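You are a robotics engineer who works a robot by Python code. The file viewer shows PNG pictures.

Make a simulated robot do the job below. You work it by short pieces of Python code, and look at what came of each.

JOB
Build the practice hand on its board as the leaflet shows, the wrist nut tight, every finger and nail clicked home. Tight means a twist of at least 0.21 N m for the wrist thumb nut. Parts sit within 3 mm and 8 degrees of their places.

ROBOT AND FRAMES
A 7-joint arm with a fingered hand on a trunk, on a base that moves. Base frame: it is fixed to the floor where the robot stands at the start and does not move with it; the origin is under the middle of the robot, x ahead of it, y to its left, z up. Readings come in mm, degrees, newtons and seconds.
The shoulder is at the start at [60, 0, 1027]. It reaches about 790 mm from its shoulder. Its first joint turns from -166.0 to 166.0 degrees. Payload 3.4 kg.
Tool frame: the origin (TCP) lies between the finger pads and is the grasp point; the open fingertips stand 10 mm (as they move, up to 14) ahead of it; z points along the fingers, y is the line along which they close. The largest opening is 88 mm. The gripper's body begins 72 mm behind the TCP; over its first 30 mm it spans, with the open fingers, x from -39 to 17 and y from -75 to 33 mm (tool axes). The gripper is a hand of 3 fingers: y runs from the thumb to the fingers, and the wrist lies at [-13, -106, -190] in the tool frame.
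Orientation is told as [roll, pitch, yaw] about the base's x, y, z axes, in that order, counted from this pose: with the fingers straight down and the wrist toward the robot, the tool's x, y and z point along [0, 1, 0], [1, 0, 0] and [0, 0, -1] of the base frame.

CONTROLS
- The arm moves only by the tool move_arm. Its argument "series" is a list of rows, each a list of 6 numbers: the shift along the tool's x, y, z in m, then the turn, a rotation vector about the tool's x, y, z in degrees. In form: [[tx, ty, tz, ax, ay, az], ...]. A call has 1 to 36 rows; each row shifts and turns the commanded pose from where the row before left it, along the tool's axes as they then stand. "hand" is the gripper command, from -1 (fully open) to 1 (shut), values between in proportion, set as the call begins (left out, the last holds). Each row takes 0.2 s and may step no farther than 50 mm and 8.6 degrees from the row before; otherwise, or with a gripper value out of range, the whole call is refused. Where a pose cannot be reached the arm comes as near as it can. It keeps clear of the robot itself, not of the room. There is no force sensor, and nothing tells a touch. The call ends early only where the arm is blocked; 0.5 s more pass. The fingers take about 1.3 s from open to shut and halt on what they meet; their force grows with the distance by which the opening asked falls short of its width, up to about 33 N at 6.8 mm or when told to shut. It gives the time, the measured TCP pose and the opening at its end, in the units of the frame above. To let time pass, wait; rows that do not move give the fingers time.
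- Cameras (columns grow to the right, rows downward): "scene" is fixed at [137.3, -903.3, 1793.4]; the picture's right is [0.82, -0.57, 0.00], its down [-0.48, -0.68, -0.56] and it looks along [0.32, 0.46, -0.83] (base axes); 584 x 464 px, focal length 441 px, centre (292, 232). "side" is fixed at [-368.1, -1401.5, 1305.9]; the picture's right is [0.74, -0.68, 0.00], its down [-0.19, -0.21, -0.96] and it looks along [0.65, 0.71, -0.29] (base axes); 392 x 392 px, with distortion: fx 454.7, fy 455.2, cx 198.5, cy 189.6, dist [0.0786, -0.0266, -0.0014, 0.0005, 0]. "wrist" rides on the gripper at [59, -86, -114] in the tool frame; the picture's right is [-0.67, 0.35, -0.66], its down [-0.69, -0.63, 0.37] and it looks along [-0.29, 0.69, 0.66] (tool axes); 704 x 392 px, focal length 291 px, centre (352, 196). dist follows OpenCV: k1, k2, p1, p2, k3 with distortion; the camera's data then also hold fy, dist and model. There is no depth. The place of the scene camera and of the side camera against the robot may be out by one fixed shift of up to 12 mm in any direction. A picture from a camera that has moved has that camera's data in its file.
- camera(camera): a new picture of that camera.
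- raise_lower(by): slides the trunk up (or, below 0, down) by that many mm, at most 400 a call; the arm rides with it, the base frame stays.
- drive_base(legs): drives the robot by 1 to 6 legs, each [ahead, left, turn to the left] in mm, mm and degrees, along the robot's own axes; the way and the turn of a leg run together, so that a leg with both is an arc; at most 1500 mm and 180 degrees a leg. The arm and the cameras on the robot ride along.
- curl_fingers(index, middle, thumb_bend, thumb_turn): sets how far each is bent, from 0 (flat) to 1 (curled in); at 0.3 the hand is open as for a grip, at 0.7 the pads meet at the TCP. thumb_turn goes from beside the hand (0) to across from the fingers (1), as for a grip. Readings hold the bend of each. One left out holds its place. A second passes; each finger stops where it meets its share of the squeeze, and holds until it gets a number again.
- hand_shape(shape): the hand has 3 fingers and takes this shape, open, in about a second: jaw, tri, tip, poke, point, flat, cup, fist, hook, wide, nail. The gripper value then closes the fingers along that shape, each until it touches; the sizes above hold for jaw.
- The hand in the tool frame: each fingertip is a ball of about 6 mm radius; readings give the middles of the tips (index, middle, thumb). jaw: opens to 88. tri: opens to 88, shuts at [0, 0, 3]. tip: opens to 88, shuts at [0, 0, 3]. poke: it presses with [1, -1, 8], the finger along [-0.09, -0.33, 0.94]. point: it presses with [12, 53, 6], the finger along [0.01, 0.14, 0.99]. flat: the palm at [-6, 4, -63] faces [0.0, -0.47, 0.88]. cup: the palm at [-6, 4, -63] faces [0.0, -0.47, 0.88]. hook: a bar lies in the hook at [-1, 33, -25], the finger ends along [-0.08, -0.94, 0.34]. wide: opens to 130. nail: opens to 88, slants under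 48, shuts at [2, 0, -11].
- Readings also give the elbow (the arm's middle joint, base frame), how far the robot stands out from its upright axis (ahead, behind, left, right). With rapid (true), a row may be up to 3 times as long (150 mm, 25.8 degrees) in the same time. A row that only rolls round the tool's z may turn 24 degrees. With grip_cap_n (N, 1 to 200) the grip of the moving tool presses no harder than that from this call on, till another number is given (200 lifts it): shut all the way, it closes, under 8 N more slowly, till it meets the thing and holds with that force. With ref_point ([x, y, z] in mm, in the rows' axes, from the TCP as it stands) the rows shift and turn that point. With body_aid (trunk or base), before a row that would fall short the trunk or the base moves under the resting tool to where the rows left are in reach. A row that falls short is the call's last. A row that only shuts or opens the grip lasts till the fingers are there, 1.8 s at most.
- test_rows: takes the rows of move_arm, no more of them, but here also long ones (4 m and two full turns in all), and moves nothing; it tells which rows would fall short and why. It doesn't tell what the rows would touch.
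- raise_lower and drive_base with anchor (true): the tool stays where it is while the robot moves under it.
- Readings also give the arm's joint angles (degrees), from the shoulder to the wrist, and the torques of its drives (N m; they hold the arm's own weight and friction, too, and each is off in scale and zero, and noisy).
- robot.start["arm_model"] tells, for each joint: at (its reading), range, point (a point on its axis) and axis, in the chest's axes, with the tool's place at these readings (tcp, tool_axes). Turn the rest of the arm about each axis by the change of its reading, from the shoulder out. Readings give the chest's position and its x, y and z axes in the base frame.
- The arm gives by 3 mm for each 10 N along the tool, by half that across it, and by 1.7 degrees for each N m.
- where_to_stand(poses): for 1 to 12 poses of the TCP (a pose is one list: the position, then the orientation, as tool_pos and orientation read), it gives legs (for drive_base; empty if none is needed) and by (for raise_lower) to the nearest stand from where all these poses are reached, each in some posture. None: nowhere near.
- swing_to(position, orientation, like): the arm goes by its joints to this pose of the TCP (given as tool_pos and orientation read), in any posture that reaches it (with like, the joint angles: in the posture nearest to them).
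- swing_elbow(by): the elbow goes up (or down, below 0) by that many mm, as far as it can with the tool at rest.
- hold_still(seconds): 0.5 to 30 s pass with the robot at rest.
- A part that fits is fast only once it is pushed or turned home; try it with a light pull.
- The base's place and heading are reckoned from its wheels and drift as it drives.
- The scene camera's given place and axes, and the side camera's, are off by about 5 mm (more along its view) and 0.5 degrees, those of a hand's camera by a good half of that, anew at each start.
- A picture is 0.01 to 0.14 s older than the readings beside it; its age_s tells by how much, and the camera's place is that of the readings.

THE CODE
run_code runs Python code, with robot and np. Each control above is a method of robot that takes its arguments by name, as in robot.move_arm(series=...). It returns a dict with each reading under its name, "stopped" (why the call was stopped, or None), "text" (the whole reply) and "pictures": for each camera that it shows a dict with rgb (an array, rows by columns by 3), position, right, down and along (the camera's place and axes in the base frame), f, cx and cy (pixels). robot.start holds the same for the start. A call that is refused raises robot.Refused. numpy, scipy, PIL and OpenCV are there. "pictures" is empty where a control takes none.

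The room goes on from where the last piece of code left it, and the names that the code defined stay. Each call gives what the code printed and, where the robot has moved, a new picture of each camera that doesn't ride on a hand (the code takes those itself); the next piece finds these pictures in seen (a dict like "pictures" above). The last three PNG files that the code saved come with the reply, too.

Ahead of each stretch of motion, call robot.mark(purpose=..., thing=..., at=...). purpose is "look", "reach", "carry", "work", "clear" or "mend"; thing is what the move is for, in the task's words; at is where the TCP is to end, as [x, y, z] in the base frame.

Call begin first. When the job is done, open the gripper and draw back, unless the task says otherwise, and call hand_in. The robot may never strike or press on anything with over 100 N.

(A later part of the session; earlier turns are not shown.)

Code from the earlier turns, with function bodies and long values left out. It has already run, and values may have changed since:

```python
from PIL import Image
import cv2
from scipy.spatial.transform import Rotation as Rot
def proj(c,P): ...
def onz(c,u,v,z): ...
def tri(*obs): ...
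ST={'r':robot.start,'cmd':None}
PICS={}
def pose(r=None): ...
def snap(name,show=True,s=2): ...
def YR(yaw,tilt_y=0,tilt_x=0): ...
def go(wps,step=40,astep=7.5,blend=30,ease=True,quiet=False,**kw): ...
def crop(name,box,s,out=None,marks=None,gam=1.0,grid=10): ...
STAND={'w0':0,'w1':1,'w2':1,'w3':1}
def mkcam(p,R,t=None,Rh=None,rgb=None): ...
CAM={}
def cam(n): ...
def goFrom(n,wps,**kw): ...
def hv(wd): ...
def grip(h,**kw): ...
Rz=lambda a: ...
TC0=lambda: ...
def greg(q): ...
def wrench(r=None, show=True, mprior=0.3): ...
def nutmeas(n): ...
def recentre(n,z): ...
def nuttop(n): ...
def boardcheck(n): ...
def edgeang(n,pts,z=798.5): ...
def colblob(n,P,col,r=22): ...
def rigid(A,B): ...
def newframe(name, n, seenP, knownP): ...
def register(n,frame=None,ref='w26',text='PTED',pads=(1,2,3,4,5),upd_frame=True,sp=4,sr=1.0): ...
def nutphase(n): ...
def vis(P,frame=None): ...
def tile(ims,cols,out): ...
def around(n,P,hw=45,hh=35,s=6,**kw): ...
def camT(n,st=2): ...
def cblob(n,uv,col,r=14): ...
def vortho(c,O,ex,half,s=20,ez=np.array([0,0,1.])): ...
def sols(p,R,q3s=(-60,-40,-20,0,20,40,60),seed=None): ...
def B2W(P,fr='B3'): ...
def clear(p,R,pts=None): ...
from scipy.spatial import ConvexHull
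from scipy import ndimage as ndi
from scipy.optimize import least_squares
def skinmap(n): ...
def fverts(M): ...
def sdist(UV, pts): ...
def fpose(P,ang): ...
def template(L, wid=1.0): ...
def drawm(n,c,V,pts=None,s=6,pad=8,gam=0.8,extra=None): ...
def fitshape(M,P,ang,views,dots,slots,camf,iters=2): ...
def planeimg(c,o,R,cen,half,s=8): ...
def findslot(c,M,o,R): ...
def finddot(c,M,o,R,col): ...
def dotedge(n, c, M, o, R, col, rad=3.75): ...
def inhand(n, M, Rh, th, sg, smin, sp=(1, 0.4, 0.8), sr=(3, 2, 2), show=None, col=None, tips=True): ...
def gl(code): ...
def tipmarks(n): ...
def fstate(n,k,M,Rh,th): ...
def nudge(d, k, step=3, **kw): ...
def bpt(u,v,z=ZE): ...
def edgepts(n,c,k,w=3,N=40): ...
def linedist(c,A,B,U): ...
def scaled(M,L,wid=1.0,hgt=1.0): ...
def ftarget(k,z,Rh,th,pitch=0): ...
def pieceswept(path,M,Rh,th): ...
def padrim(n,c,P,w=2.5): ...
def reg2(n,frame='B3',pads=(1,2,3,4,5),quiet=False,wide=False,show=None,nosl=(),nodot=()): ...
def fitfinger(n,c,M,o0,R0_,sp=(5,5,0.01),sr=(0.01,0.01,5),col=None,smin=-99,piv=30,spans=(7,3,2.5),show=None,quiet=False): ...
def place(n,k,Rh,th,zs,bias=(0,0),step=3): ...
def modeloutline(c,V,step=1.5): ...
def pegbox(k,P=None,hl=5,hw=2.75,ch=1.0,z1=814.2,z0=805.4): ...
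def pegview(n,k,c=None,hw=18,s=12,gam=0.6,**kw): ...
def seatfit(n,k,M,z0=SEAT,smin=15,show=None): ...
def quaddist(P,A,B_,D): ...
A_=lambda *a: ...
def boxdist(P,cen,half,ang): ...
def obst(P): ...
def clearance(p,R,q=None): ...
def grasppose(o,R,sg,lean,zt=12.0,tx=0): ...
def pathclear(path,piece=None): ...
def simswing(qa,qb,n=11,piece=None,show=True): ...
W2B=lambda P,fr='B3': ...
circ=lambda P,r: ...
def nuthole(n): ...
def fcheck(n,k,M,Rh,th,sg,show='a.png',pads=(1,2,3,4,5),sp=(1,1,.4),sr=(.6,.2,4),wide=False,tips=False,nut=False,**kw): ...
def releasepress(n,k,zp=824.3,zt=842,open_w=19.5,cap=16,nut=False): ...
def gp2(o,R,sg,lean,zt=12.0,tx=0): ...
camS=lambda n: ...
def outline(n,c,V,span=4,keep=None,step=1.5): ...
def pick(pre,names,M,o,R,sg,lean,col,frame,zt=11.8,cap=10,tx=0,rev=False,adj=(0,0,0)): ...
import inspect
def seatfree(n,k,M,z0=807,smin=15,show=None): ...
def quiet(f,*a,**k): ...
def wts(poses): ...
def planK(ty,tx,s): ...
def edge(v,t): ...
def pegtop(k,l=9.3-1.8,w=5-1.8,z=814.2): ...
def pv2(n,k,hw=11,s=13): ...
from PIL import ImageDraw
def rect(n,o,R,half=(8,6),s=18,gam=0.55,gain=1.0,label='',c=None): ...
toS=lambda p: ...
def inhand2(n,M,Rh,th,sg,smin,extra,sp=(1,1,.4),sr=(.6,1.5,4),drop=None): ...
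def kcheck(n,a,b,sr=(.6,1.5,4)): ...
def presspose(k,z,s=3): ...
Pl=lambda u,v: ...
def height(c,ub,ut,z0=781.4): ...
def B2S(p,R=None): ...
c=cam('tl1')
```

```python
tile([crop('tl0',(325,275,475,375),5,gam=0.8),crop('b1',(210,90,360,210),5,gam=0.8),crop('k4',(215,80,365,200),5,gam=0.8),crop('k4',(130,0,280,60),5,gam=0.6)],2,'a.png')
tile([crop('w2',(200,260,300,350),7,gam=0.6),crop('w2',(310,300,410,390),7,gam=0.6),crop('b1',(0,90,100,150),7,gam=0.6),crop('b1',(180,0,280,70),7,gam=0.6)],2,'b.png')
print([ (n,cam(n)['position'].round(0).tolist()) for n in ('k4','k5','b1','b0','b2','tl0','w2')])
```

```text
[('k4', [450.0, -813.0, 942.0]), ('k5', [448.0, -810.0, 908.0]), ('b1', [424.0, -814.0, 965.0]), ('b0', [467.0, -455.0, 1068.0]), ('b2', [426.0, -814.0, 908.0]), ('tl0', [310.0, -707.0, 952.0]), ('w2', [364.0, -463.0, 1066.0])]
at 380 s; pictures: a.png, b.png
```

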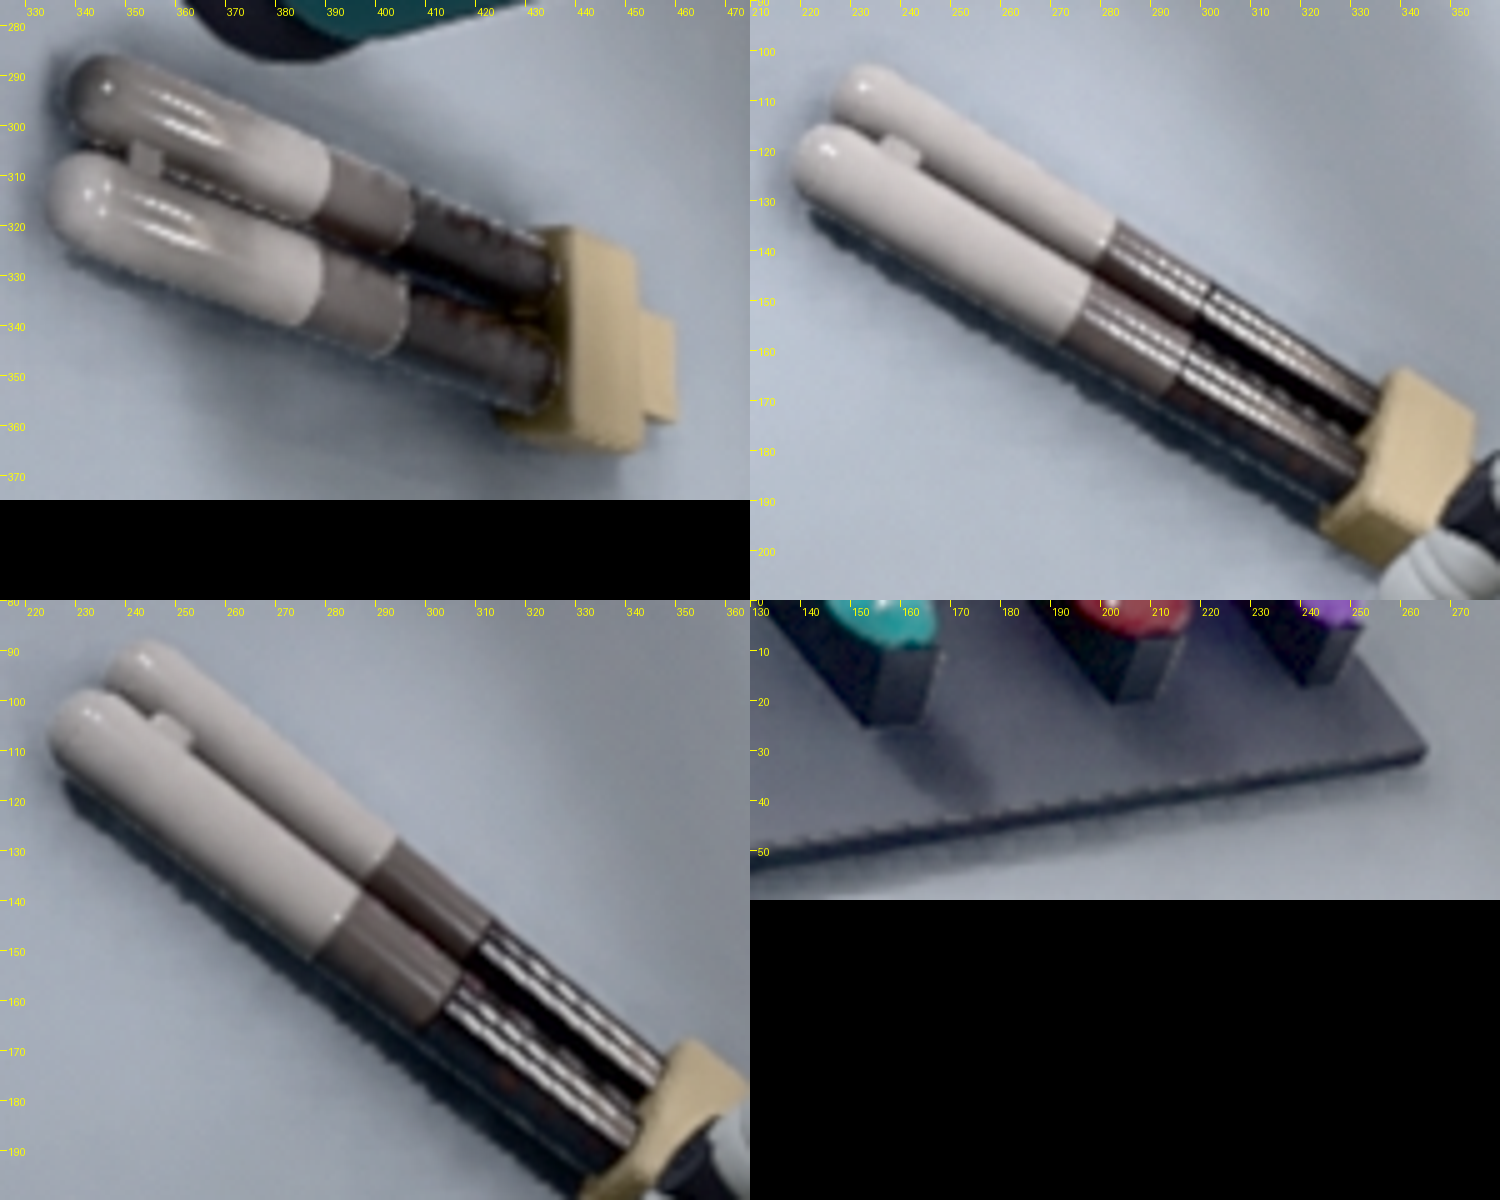

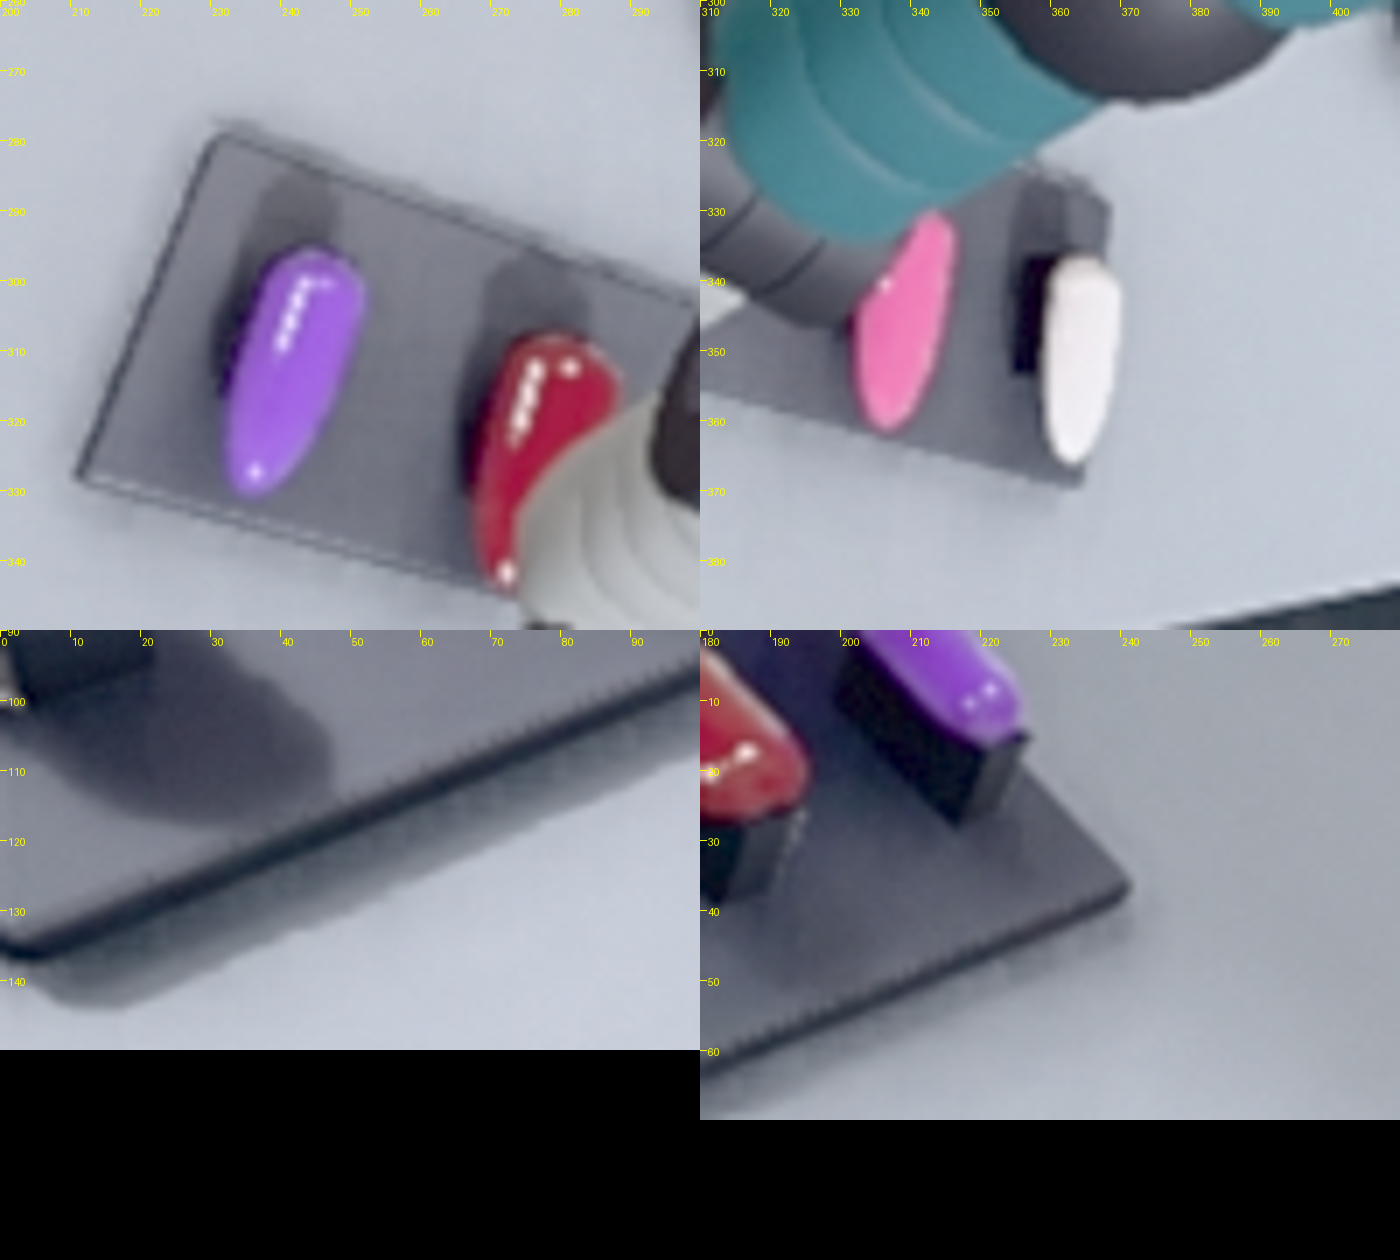

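```python
OBS={'A':{'tl1':(339,186.3),'b1':(241.3,36),'k4':(265.5,29.3),'w2':(232,278.5)},'B':{'tl1':(302.5,148.5),'w2':(211.5,328.5)},'C':{'b1':(3,134),'w2':(368.7,329.5)},
'bridge':{'tl1':(353.7,307.4),'b1':(240,120),'k4':(249.3,106)},'ball1':{'tl1':(343.2,314.9),'b1':(226.3,122.5),'k4':(233,106)},'ball2':{'tl1':(346.7,294.7),'b1':(233.3,110),'k4':(244,96)},
'tealF':{'tl1':(242.3,245.5),'b1':(114.5,31.7)},'tealR':{'tl1':(265,264),'b1':(139.7,54.5),'k4':(154,25.3)},'redR':{'tl1':(295.5,221.8),'b1':(183,39.5),'k4':(203,20.7)},'purR':{'tl1':(319,189),'b1':(217,27.7),'k4':(240.5,17.5)},
'tealT1':{'tl1':(280.7,250),'b1':(151.7,38),'k4':(168,8.7)},'tealT2':{'tl1':(272.7,260.3),'b1':(142,41.7),'k4':(156.3,9.8)}}
def pcam(c,x):
    return mkcam(c['tp']+x[:3],Rot.from_rotvec(np.radians(x[3:6])).as_matrix()@c['tR'],rgb=c['rgb'])
vs=['tl1','b1','k4','w2'];C0={n:camS(n) for n in vs};sp={'tl1':(.7,.2),'b1':(.7,.2),'k4':(.7,.2),'w2':(2,.3)}
ks=list(OBS);X0=np.array([tri(*[(C0[n],*u) for n,u in OBS[k].items()])[0] for k in ks])
def res(x):
    cs={n:pcam(C0[n],x[6*i:6*i+6]) for i,n in enumerate(vs)};X=X0+x[24:].reshape(-1,3);r=[]
    for k,P in zip(ks,X):
        for n,u in OBS[k].items(): r.append((proj(cs[n],P)-u)/0.5)
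    for i,n in enumerate(vs): r+=[x[6*i:6*i+3]/sp[n][0],x[6*i+3:6*i+6]/sp[n][1]]
    return np.concatenate(r)
s=least_squares(res,np.zeros(24+3*len(ks)),loss='soft_l1');print(s.x[:24].reshape(4,6).round(2),np.sqrt(np.mean(s.fun**2)))
for k,P0,P in zip(ks,X0,X0+s.x[24:].reshape(-1,3)): print(k,P0,P)
CN={n:pcam(C0[n],s.x[6*i:6*i+6]) for i,n in enumerate(vs)};XN=dict(zip(ks,X0+s.x[24:].reshape(-1,3)))
```

```text
[[-0.6 -0.  -0.3  0.   0.1 -0. ]
 [ 0.6 -0.4 -0.1 -0.  -0.  -0. ]
 [-0.1  0.5  0.6  0.1 -0.  -0. ]
 [ 0.8 -0.8 -0.5 -0.1 -0.  -0. ]] 0.4677585032510116
A [ 415.2 -565.3  784.6] [ 415.3 -565.6  784.9]
B [ 374.5 -551.   784.9] [ 374.6 -551.4  784.9]
C [ 357.6 -733.5  785. ] [ 358.3 -734.   785.2]
bridge [ 443.3 -656.6  790.2] [ 443.4 -656.2  789.7]
ball1 [ 436.1 -663.6  788.2] [ 436.2 -663.   787.6]
ball2 [ 436.7 -649.8  788.3] [ 436.7 -649.3  787.8]
tealF [ 357.3 -644.2  787.4] [ 357.2 -643.3  785.7]
tealR [ 374.1 -649.1  786.1] [ 374.  -648.6  785.6]
redR [ 385.9 -614.2  786.1] [ 385.8 -613.6  785.6]
purR [ 397.7 -579.   785.8] [ 397.6 -578.4  785.4]
tealT1 [ 376.  -642.4  797.9] [ 375.9 -641.9  797.5]
tealT2 [ 373.6 -649.4  797.4] [ 373.5 -649.   797. ]
at 380 s; pictures: none, as the robot has not moved
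```

```python
ZS,ZB=785.4,797.3
for n in vs: CAM[n]=CN[n]
CAM['tl0']=pcam(camS('tl0'),s.x[:6])
NP=20
def nverts(N):
    ph=np.linspace(0,np.pi,NP-2);e=2/N['n'];cy=np.sign(np.cos(ph))*np.abs(np.cos(ph))**e;cz=np.abs(np.sin(ph))**e
    s,a,t,ed=[np.asarray(N[k],float)[:,None] for k in ('s','a','t','e')]
    y=np.c_[a*cy,-(a-.3),(a-.3)];z=np.c_[ed+(t-ed)*cz,ed-.4,ed-.4];return np.stack([s+0*y,y,z],-1)
def nmodel(q):
    # q: base s, tip s, half width, crown, edge, taper start, taper power, base round, tip crown, tip edge, n
    s0,s1,a,t,e,f,pw,rb,tt,te,n=q;sm=s0+f*(s1-s0)
    ub=np.array([0.97,0.7,0.35,0]);ut=np.array([0,0.25,0.5,0.7,0.85,0.95,0.995])
    s=np.r_[s0+rb*(1-ub),sm+(s1-sm)*ut];kb=(1-ub**2.5)**.4;kt=(1-ut**pw)**0.5
    A=np.r_[a*(0.45+0.55*kb),a*kt];w=np.r_[0*ub,ut**2]
    E=e+(te-e)*np.r_[0*ub,1-kt];T=np.r_[e+(t-e)*(0.35+0.65*kb),t+(tt-t)*ut**2];T=np.maximum(T,E+0.3)
    return dict(s=s,a=A,t=T,e=E,n=n,q=np.array(q))
def hue_ok(col,rgb):
    r,g,b=rgb
    return {'teal':g-r>35 and b-r>25,'pink':r-g>50 and b-g>12,'purple':b-g>45 and r-g>12,'red':r-g>32 and r-b>22 and r>1.9*g,'white':min(rgb)>135 and max(rgb)-min(rgb)<32}[col]
def contour(UV,step=1.5):
    S=4;lo=np.floor(UV.reshape(-1,2).min(0))-3;hi=np.ceil(UV.reshape(-1,2).max(0))+3
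    m=np.zeros((int((hi-lo)[1]*S),int((hi-lo)[0]*S)),np.uint8)
    cv2.fillConvexPoly(m,cv2.convexHull(np.round(((UV.reshape(-1,2)-lo)*S-.5)*16).astype(np.int32)),1,shift=4)
    ct=max(cv2.findContours(m,cv2.RETR_EXTERNAL,cv2.CHAIN_APPROX_NONE)[0],key=len)[:,0].astype(float)
    ct=(ndi.gaussian_filter1d(ct,4,axis=0,mode='wrap')+.5)/S+lo;tg=np.roll(ct,-3,0)-np.roll(ct,3,0);nr=np.c_[-tg[:,1],tg[:,0]];nr/=np.linalg.norm(nr,axis=1)[:,None]
    if ((ct-ct.mean(0))*nr).sum()<0: nr=-nr
    k=max(1,int(step*S));return ct[::k],nr[::k]
def hdist(UV,pts):
    H=ConvexHull(UV.reshape(-1,2)).equations;return (pts@H[:,:2].T+H[:,2]).max(1)
def nedges(n,c,V,col,span=3,keep=None,step=1.2):
    A=np.asarray(PICS[n]['rgb']).astype(float);ct,nr=contour(proj(c,V),step);ts=np.arange(-span-2.5,span+2.51,0.25);out=[]
    for p,d in zip(ct,nr):
        q=p+ts[:,None]*d
        if q.min()<0.6 or q[:,0].max()>703.4 or q[:,1].max()>391.4: continue
        if keep is not None and not keep(p): continue
        v=np.stack([ndi.map_coordinates(A[...,k],[q[:,1]-.5,q[:,0]-.5],order=1) for k in range(3)],-1)
        best=None
        for i in range(10,len(ts)-10):
            I,O=v[i-10:i-5].mean(0),v[i+6:i+11].mean(0)
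            if not hue_ok(col,I) or hue_ok(col,O): continue
            g=np.linalg.norm(v[i-3]-v[i+3])
            if best is None or g>best[0]: best=(g,i,I,O)
        if best is None or best[0]<20: continue
        g,i,I,O=best;I,O=v[i-8:i-4].mean(0),v[i+5:i+9].mean(0);u=(v-O)@(I-O)/((I-O)@(I-O));j=i-4+np.argmax(u[i-4:i+6]<0.5)
        if u[j-1]<0.5 or u[j]>=0.5: continue
        out.append(p+(ts[j-1]+0.25*(u[j-1]-.5)/(u[j-1]-u[j]))*d)
    return np.array(out).reshape(-1,2)
def ndraw(n,c,V,E=None,s=8,pad=8,extra=None,gam=0.7):
    UV=proj(c,V);lo=np.maximum(np.floor(UV.reshape(-1,2).min(0)).astype(int)-pad,0);hi=np.minimum(np.ceil(UV.reshape(-1,2).max(0)).astype(int)+pad,[704,392])
    im=crop(n,(*lo,*hi),s,gam=gam,marks=([(E,(0,255,0))] if E is not None and len(E) else [])+([(proj(c,extra),(255,255,0))] if extra is not None else []))
    h=cv2.convexHull(np.round((UV.reshape(-1,2)-lo)*s-.5).astype(np.int32));A=np.array(im);cv2.polylines(A,[h],True,(255,0,0) ,1);im=Image.fromarray(A);ImageDraw.Draw(im).text((im.width-30,im.height-12),n,fill=(255,255,255));return im
QS=A_(1.5,4,1.5,1.5,1.5,0.12,0.5,0.8,1.5,1.5,0.3)
def nfit(col,q0,P0,views,ang=162.,keep={},spp=(0.3,1.0,2),qs=QS,iters=3):
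    q0=np.array(q0,float);x=np.zeros(14+2*len(views))
    def un(x): return nmodel(q0+x[:11]*qs),np.r_[(np.r_[P0[:2],0]+Rz(ang)@[x[11],x[12],0])[:2],ZB],Rz(ang+x[13]),x[14:].reshape(-1,2)
    def vc(n,o): c=dict(cam(n));c['cx']+=o[0];c['cy']+=o[1];return c
    for it in range(iters):
        N,o,R,off=un(x);V=nverts(N)@R.T+o;E={n:nedges(n,vc(n,off[i]),V,col,span=5 if it==0 else 2.5,keep=keep.get(n)) for i,n in enumerate(views)}
        def res(x):
            N,o,R,off=un(x);V=nverts(N)@R.T+o
            return np.concatenate([hdist(proj(vc(n,off[i]),V),E[n])/0.5 for i,n in enumerate(views) if len(E[n])]+[x[:11],x[11:14]/np.array(spp),off.ravel()/0.4])
        x=least_squares(res,x,loss='soft_l1',f_scale=2,max_nfev=15).x
    N,o,R,off=un(x);V=nverts(N)@R.T+o
    with np.printoptions(precision=2): print(col,'q',N['q'],'o',o,'ang %.1f'%(ang+x[13]),'dx',x[11:13],'off',off.ravel(),[(len(E[n]),round(float(np.sqrt(np.mean(hdist(proj(vc(n,off[i]),V),E[n])**2))),2)) for i,n in enumerate(views) if len(E[n])])
    return N,o,R,[ndraw(n,vc(n,off[i]),V,E[n],6) for i,n in enumerate(views)]
dF=XN['tealF']-XN['tealR'];dS=XN['A']-XN['C'];print(np.linalg.norm(dF),np.degrees(np.arctan2(dF[1],dF[0])),np.degrees(np.arctan2(dS[1],dS[0]))+90,np.linalg.norm(XN['tealT1']-XN['tealT2']),np.linalg.norm(XN['purR']-XN['tealR'])/2)
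NA=161.4;tc=(XN['tealF']+XN['tealR'])/2+Rz(NA)@[0,-3.8,0];st=(XN['purR']-XN['tealR'])/2;st[2]=0;tc[2]=ZB
HB={k:tc+i*st for k,i in (('white',-2),('pink',-1),('teal',0),('red',1),('purple',2))};print(HB)
NM={};ims=[]
for col,q,vw in (('teal',(-8.5,15.5,5.6,4,0,0.45,2.2,2.5,2,1,2.3),['tl1','b1']),('pink',(-8.5,21,7.5,4,0,0.45,2.2,2.5,2,1,2.3),['tl1','b1','w2'])):
    N,o,R,im=nfit(col,q,HB[col],vw,NA,keep={'w2':lambda p:p[0]>341 or p[1]>347});NM[col]=(N,o,R);ims+=im
tile(ims,3,'a.png')
```

```text
17.58419962503119 162.57686122552022 161.27928200148028 7.504721614717994 37.05113042714447
{'white': array([ 343.1, -712.6,  797.3]), 'pink': array([ 354.9, -677.5,  797.3]), 'teal': array([ 366.8, -642.4,  797.3]), 'red': array([ 378.6, -607.3,  797.3]), 'purple': array([ 390.5, -572.2,  797.3])}
teal q [-7.68 16.24  5.34  4.92 -0.28  0.39  2.37  4.58 -0.67  0.06  2.06] o [ 366.7  -642.52  797.3 ] ang 160.1 dx [0.04 0.16] off [-0.18 -0.03  0.08  0.02] [(88, 0.18), (91, 0.25)]
pink q [-7.42 22.37  7.61  7.25  0.27  0.36  2.15  6.45  0.68  0.47  1.36] o [ 354.84 -677.66  797.3 ] ang 161.0 dx [0.05 0.19] off [-0.27 -0.28  0.33  0.17  0.52  0.34] [(143, 0.22), (150, 0.34), (50, 0.28)]
at 380 s; pictures: a.png
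```

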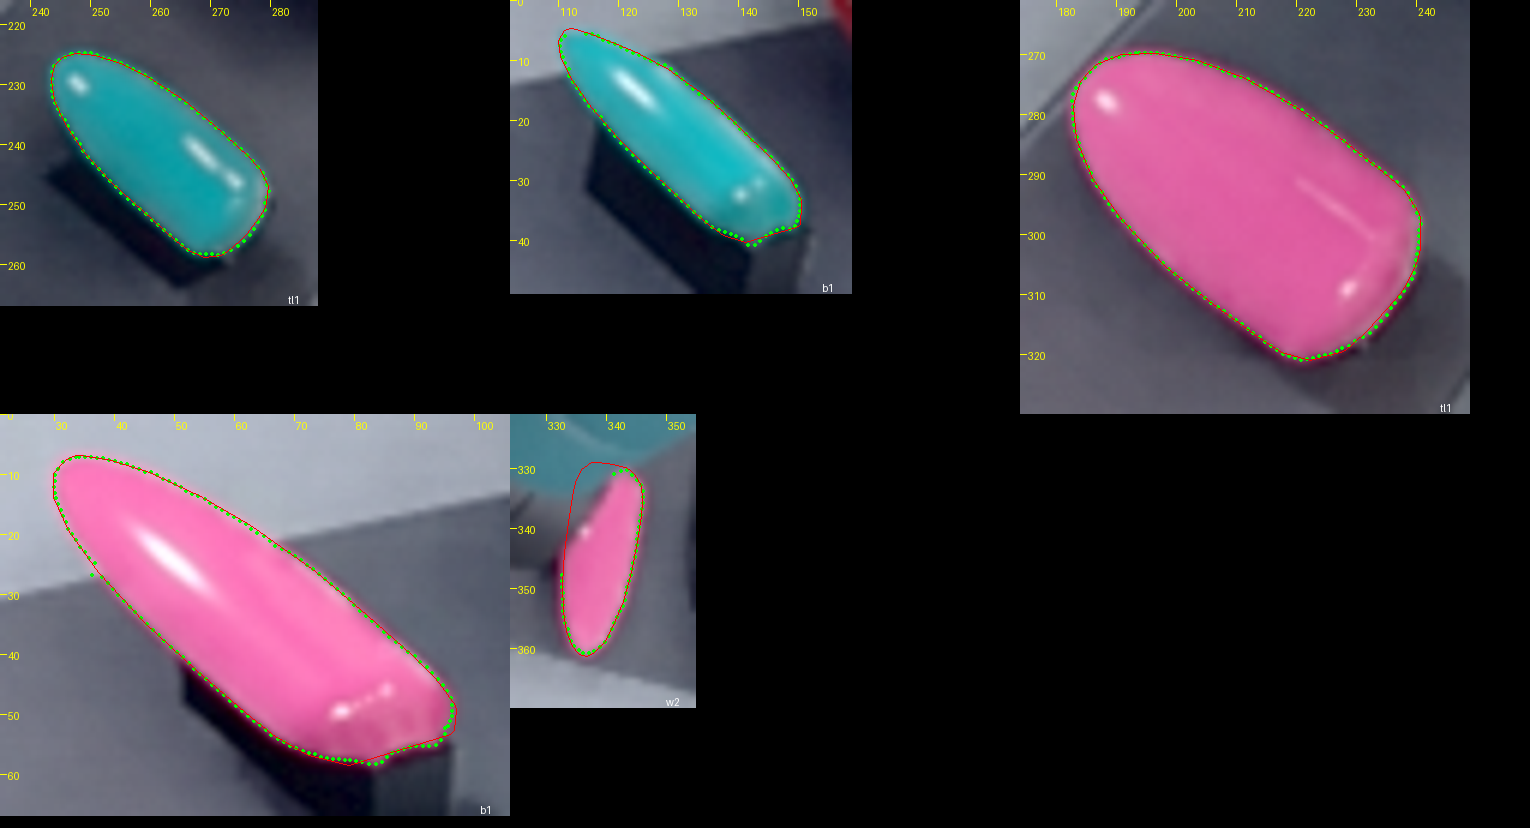

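```python
QS=A_(1.5,4,1.5,1.0,1.0,0.12,0.5,1.2,1.5,1.5,0.06)
ims=[]
for col,q,vw,kp in (('teal',(-7.7,16,5.4,4,0,0.4,2.3,4,0.5,0.3,2.0),['tl1','b1','k4'],{}),('pink',(-7.5,22,7.6,4,0,0.4,2.3,5,0.5,0.3,2.0),['tl1','b1','w2'],{'w2':lambda p:p[0]>343 or p[1]>347}),
   ('red',(-7.5,20,8,4,0,0.4,2.3,5,0.5,0.3,2.0),['tl1','b1','w2'],{'w2':lambda p:p[1]<314 or (p[0]<272 and p[1]<343)}),('purple',(-7.5,20,6.5,4,0,0.4,2.3,5,0.5,0.3,2.0),['tl1','b1','w2'],{}),('white',(-7.5,21,7,4,0,0.4,2.3,5,0.5,0.3,2.0),['tl1','b1','w2'],{'w2':lambda p:p[0]<364 or p[1]>362})):
    N,o,R,im=nfit(col,q,HB[col],vw,NA,keep=kp,qs=QS);NM[col]=(N,o,R);ims+=[i.resize((i.width*2//3,i.height*2//3)) for i in im]
tile(ims,5,'a.png')
```

```text
teal q [-7.6  16.3   5.39  5.02 -0.19  0.36  2.47  5.02 -0.52 -0.12  1.99] o [ 366.72 -642.56  797.3 ] ang 160.1 dx [0.01 0.19] off [-0.07 -0.01  0.2   0.12 -0.13 -0.18] [(88, 0.18), (92, 0.24), (22, 0.22)]
pink q [-7.47 22.42  7.52  4.93  0.25  0.36  2.26  7.01 -1.2   0.47  1.96] o [ 354.86 -677.75  797.3 ] ang 160.6 dx [0.   0.27] off [-0.23 -0.23  0.24  0.12  0.48  0.12] [(142, 0.29), (150, 0.32), (48, 0.17)]
red q [-7.52 22.79  8.68  4.8  -0.11  0.38  2.42  6.51  0.81  3.22  2.01] o [ 378.52 -607.55  797.3 ] ang 161.6 dx [0.01 0.3 ] off [ 0.07 -0.18  0.36  0.12  0.26  0.71] [(99, 0.73), (58, 0.46), (48, 0.58)]
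purple q [-7.83 19.6   6.25  2.92  0.06  0.42  2.24  7.2   0.29  1.44  1.98] o [ 390.3  -572.68  797.3 ] ang 161.1 dx [-0.01  0.54] off [0.03 0.27 0.07 0.15 0.4  0.52] [(70, 0.78), (30, 0.69), (77, 0.32)]
white q [-7.03 20.68  7.03  6.1  -0.26  0.4   1.95  5.52  0.45  0.48  1.99] o [ 343.02 -712.82  797.3 ] ang 161.1 dx [0.02 0.24] off [-0.03 -0.24 -0.14  0.05  0.44 -0.42] [(118, 0.21), (37, 0.45), (33, 0.12)]
at 380 s; pictures: a.png
```

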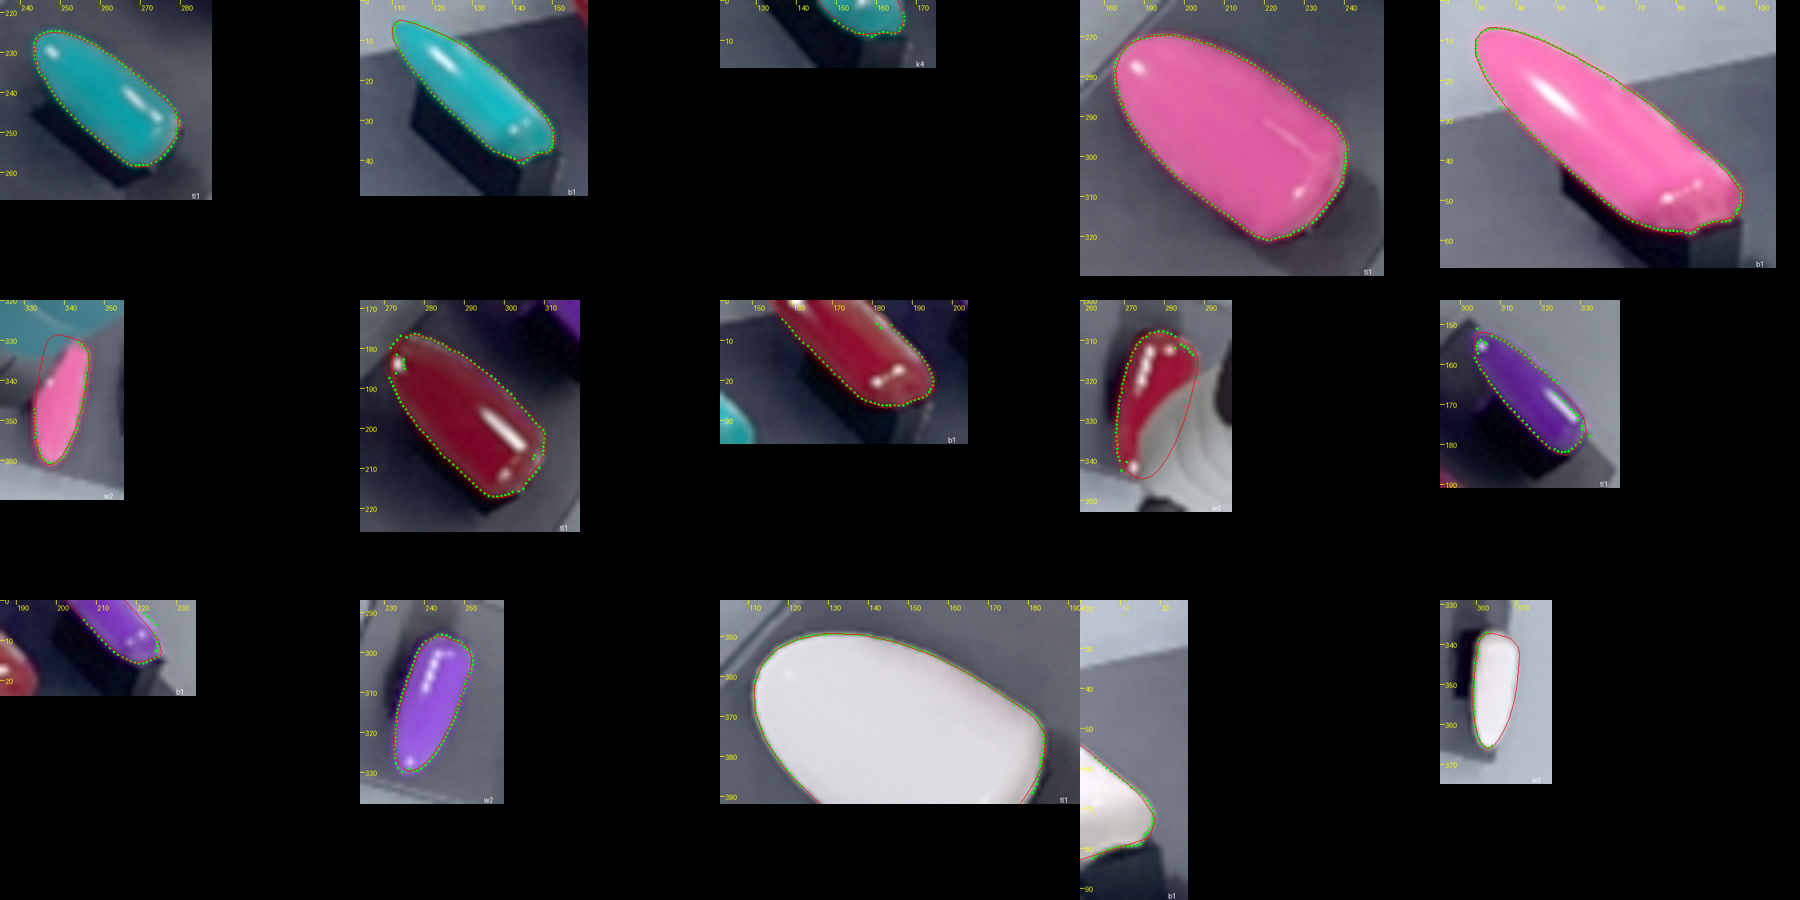

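```python
def hue_v(col,v):
    r,g,b=v[...,0],v[...,1],v[...,2]
    return {'teal':(g-r>30)&(b-r>22)&(g>75),'pink':(r-g>45)&(b-g>10)&(r>120),'purple':(b-g>40)&(r-g>12)&(b>70),'red':(r-g>26)&(r-b>16)&(r>1.7*g),'white':(v.min(-1)>135)&(v.max(-1)-v.min(-1)<30)}[col]
def nedges(n,c,V,col,span=3,keep=None,step=1.2):
    A=np.asarray(PICS[n]['rgb']).astype(float);ct,nr=contour(proj(c,V),step);ts=np.arange(-span-3,span+4.01,0.25);out=[]
    for p,d in zip(ct,nr):
        q=p+ts[:,None]*d
        if q.min()<0.6 or q[:,0].max()>703.4 or q[:,1].max()>391.4: continue
        if keep is not None and not keep(p): continue
        v=np.stack([ndi.map_coordinates(A[...,k],[q[:,1]-.5,q[:,0]-.5],order=1) for k in range(3)],-1);h=hue_v(col,v)
        if h.sum()<4: continue
        l=np.nonzero(h)[0][-1]
        if l<9 or l>len(ts)-14: continue
        cand=range(max(8,l-5),min(l+7,len(ts)-9));g=[np.linalg.norm(v[i-3]-v[i+3]) for i in cand];i=cand[int(np.argmax(g))]
        if max(g)<18: continue
        I,O=v[i-8:i-3].mean(0),v[i+4:i+9].mean(0)
        if not hue_v(col,I) or hue_v(col,O): continue
        u=(v-O)@(I-O)/((I-O)@(I-O));j=i-4+np.argmax(u[i-4:i+6]<0.5)
        if u[j-1]<0.5 or u[j]>=0.5: continue
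        out.append(p+(ts[j-1]+0.25*(u[j-1]-.5)/(u[j-1]-u[j]))*d)
    return np.array(out).reshape(-1,2)
QS=A_(0.5,4,1.5,0.6,0.5,0.08,0.3,1.0,0.7,0.5,0.06)
KP={'pink':{'w2':lambda p:p[0]>343 or p[1]>347},'red':{'w2':lambda p:p[1]<314 or (p[0]<272 and p[1]<343)},'white':{'w2':lambda p:p[0]<364 or p[1]>362}}
for col,q in (('teal',(-7.5,16.3,5.4,4.9,0,0.37,2.35,5,-0.3,0.2,2.0)),('pink',(-7.5,22,7.5,4.9,0,0.37,2.35,6.5,-0.3,0.2,2.0)),('red',(-7.5,22,8.5,4.9,0,0.37,2.35,6.5,-0.3,0.2,2.0)),('purple',(-7.5,20,6.3,4.9,0,0.37,2.35,6,-0.3,0.2,2.0)),('white',(-7.5,21,7,4.9,0,0.37,2.35,6,-0.3,0.2,2.0))):
    NM[col]=nfit(col,q,HB[col],['tl1','b1','w2'] if col!='teal' else ['tl1','b1'],NA,keep=KP.get(col,{}),qs=QS,spp=(0.3,1,1))[:3]
INHOLD=set(NM)
# hand silhouette in the wrist picture (from the fingertip readings)
def nothand(n,c=None):
    T=PICS[n]['tips'];c0=TC0();U=proj(c0,T);d=np.linalg.norm(T-c0['position'],axis=1);rad=7.0*290.7/d
    th=U[2];poly=np.array([th+[-6,-rad[2]-1],th+[25,-rad[2]-8],[362,250],[375,215],[380,170],[430,135],[704,135],[704,392],[470,392],[420,310],th+[60,35],th+[15,32],th+[-12,14]],np.float32)
    def keep(p):
        if np.linalg.norm(p-U[2])<rad[2]+3: return False
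        return cv2.pointPolygonTest(poly,(float(p[0]),float(p[1])),True)<-1.5
    return keep
def regN(n,cols=None,show=None,sp=(1.5,0.25)):
    STAND[n]=3;CAM.pop(n,None);c0=camS(n);x=np.zeros(6);cols=[k for k in (cols or INHOLD)];kh=nothand(n)
    Vs={k:nverts(NM[k][0])@NM[k][2].T+NM[k][1] for k in cols}
    Vs={k:V for k,V in Vs.items() if ((V.reshape(-1,3)-c0['position'])@c0['along']).min()>20 and np.abs(proj(c0,V.reshape(-1,3).mean(0))-[352,196]).max()<420}
    for span in (6,3,2):
        c=pcam(c0,x);E={k:nedges(n,c,V,k,span,keep=kh) for k,V in Vs.items()};E={k:e for k,e in E.items() if len(e)>12}
        f=lambda x:np.concatenate([hdist(proj(pcam(c0,x),Vs[k]),e)/0.8 for k,e in E.items()]+[x[:3]/sp[0],x[3:]/sp[1]])
        x=least_squares(f,x,loss='soft_l1',f_scale=1.0).x
    c=CAM[n]=pcam(c0,x)
    with np.printoptions(precision=2): print(n,'regN',x,'tp',c['tp'],{k:(len(e),round(float(np.sqrt(np.mean(hdist(proj(c,Vs[k]),e)**2))),2)) for k,e in E.items()})
    if show: tile([ndraw(n,c,Vs[k],e,6) for k,e in E.items()],3,show)
    return c
def ngrasp(col,s,h=0.7,y=-1.2):
    N,o,R=NM[col];Rt=YR(NA-90);return o+Rz(NA)@[s,0,h+3]-Rt[:,1]*y,Rt
def nrel(n,col):
    c=cam(n);N,o,R=NM[col];Rh,th=c['tR'].T@R,c['tR'].T@(o-c['tp'])
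    with np.printoptions(precision=2): print(n,'nail origin in tool',th,'rpy',Rot.from_matrix(np.diag([1,-1,-1.])@Rh).as_euler('xyz',degrees=True),'tips in nail frame',((PICS[n]['tips']-th)@Rh).round(1).tolist())
    return Rh,th
regN('tl1')
pg,Rg=ngrasp('teal',4.5)
robot.mark(purpose='reach',thing='teal nail',at=[float(x) for x in B2W(pg,3)])
goFrom('tl1',[(pg+[4,0,24],Rg),(pg+[0,0,16],Rg)],step=14,blend=7,hand=hv(22),grip_cap_n=10,quiet=True)
print(ST['r']['width'])
go([(pg+[0,0,4],Rg)],step=6,blend=3)
snap('tl2');regN('tl2',show='a.png');nrel('tl2','teal')
```

```text
teal q [-7.6  16.38  5.42  4.99 -0.24  0.36  2.37  5.35 -0.53  0.25  1.99] o [ 366.77 -642.53  797.3 ] ang 160.3 dx [-0.03  0.14] off [-0.14  0.01  0.1   0.03] [(88, 0.17), (85, 0.27)]
pink q [-7.48 22.44  7.53  4.98  0.2   0.35  2.27  7.12 -0.69  0.41  1.95] o [ 354.86 -677.73  797.3 ] ang 160.7 dx [0.01 0.26] off [-0.21 -0.22  0.23  0.08  0.51  0.1 ] [(142, 0.29), (148, 0.33), (48, 0.17)]
red q [-7.55 22.91  8.72  4.73 -0.1   0.39  2.32  6.88  0.06  1.51  2.  ] o [ 378.53 -607.59  797.3 ] ang 161.3 dx [-0.01  0.33] off [ 0.02 -0.37  0.44  0.12  0.4   0.51] [(96, 0.46), (57, 0.45), (49, 0.49)]
purple q [-7.68 19.71  6.34  3.1   0.14  0.37  2.4   6.92 -0.38  0.79  1.97] o [ 390.34 -572.74  797.3 ] ang 161.5 dx [-0.07  0.58] off [ 0.17  0.1  -0.04  0.3   0.33  0.45] [(73, 0.67), (29, 0.34), (78, 0.27)]
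white q [-7.17 20.55  7.05  5.56 -0.2   0.36  2.09  5.73 -0.3   0.28  2.01] o [ 342.93 -712.78  797.3 ] ang 161.0 dx [0.11 0.23] off [-0.09 -0.23 -0.11  0.01  0.43 -0.41] [(115, 0.18), (36, 0.47), (31, 0.12)]
tl1 regN [-0.6   0.02 -0.3  -0.16  0.04 -0.04] tp [ 390.22 -643.89  834.39] {'pink': (142, 0.29), 'white': (116, 0.22), 'teal': (88, 0.23), 'red': (94, 0.41), 'purple': (72, 0.65)}
23.4
t 381.9 pos [361.9, -639.9, 807.5] ori [0.2, -0.3, 71.7] w 22.9 stop None | cmd [ 362.9 -640.   805. ] [ 0.   0.  71.4]
   q [73.0, 26.6, 13.4, 121.9, 24.3, 60.7, -148.4] tq [-0.49, -7.53, 0.61, -3.02, 0.17, 0.38, -0.04] chest [114.5, -452.8, 1023.4]
tl2 regN [-0.14  0.14  0.38 -0.21 -0.18 -0.12] tp [ 361.12 -639.48  808.34] {'pink': (141, 0.26), 'white': (44, 0.26), 'teal': (43, 0.19), 'red': (34, 0.58), 'purple': (38, 0.44)}
tl2 nail origin in tool [-6.34 -1.11 11.04] rpy [ 0.2   0.03 -0.97] tips in nail frame [[11.2, -18.3, 6.8], [-2.0, -19.0, 8.1], [6.0, 15.6, 8.9]]
at 382 s; pictures: scene, side, tl2.png, a.png
```

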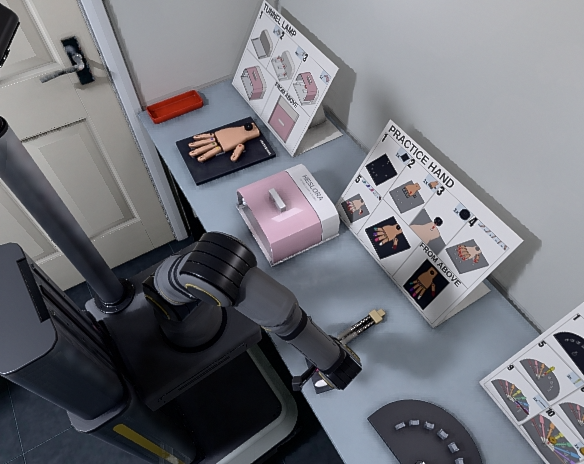

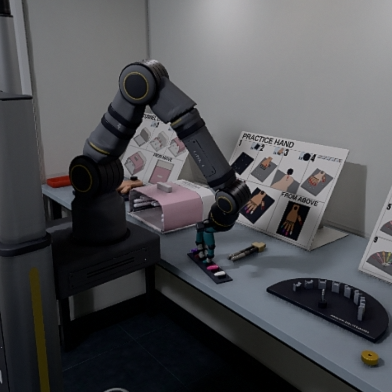

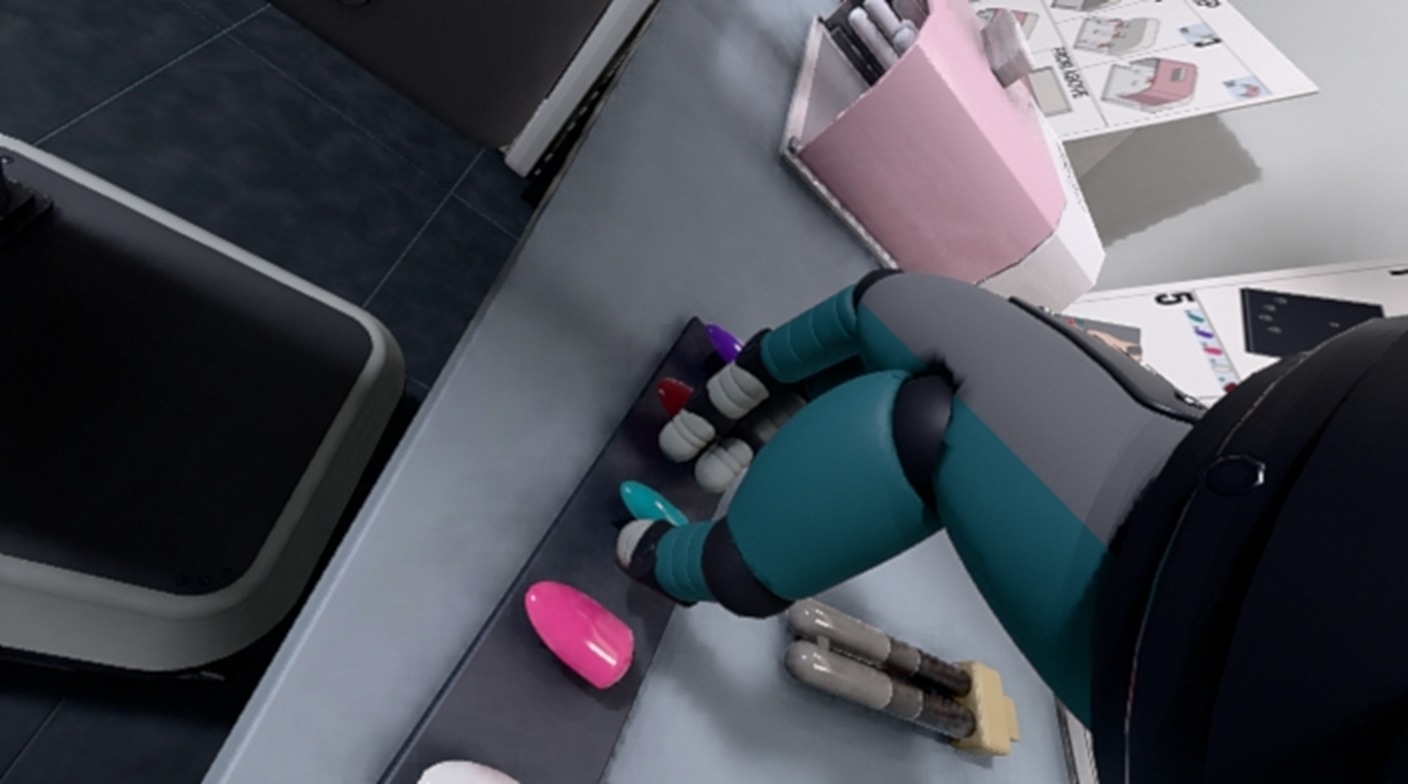

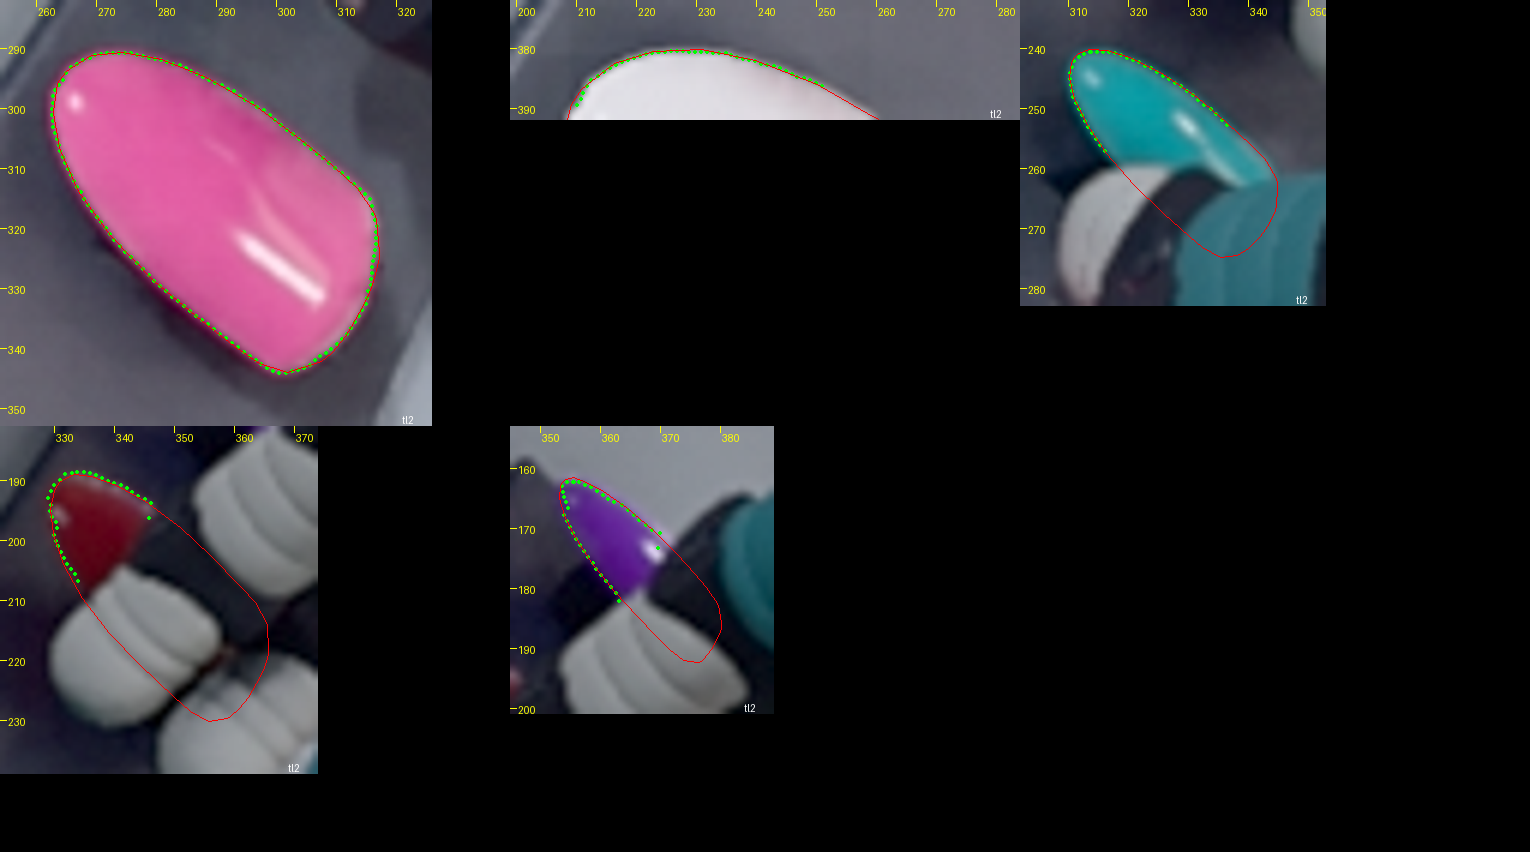

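```python
def relgo(n,pt,Rt=None,step=3.5,**kw):
    # shift the command by what the registered picture still lacks
    c=cam(n);p,R=ST['cmd'];Rn=R if Rt is None else Rt@c['tR'].T@R
    return go([(p+(pt-c['tp']),Rn)],step=step,blend=step/2,astep=2,**kw)
relgo('tl2',pg)
snap('tl3');regN('tl3',show='a.png');Rh0n,th0n=nrel('tl3','teal');wrench()
```

```text
t 383.1 pos [363.5, -641.7, 800.9] ori [0.3, -0.3, 71.6] w 22.8 stop None | cmd [ 364.7 -640.4  797.7] [ 0.   0.  71.4]
   q [72.8, 28.1, 13.3, 121.4, 24.3, 59.7, -148.7] tq [-0.08, -8.04, 0.55, -2.65, 0.08, 0.43, -0.04] chest [114.5, -452.7, 1023.4]
tl3 regN [-0.12  0.87 -0.32 -0.21 -0.19 -0.26] tp [ 363.06 -639.94  800.98] {'pink': (146, 0.23), 'white': (48, 0.23), 'teal': (51, 0.22), 'red': (34, 0.97), 'purple': (40, 0.64)}
tl3 nail origin in tool [-4.35 -1.26  3.67] rpy [ 0.2   0.03 -0.81] tips in nail frame [[9.2, -18.5, -0.6], [-4.1, -19.2, 0.7], [4.0, 15.4, 1.5]]
   F [-0.5  0.8 -1.2] Mz -0.00 +- 0.06 resid [ 0.31  0.18  0.    0.8  -0.03  0.03 -0.03]
at 383 s; pictures: scene, side, tl3.png, a.png
```

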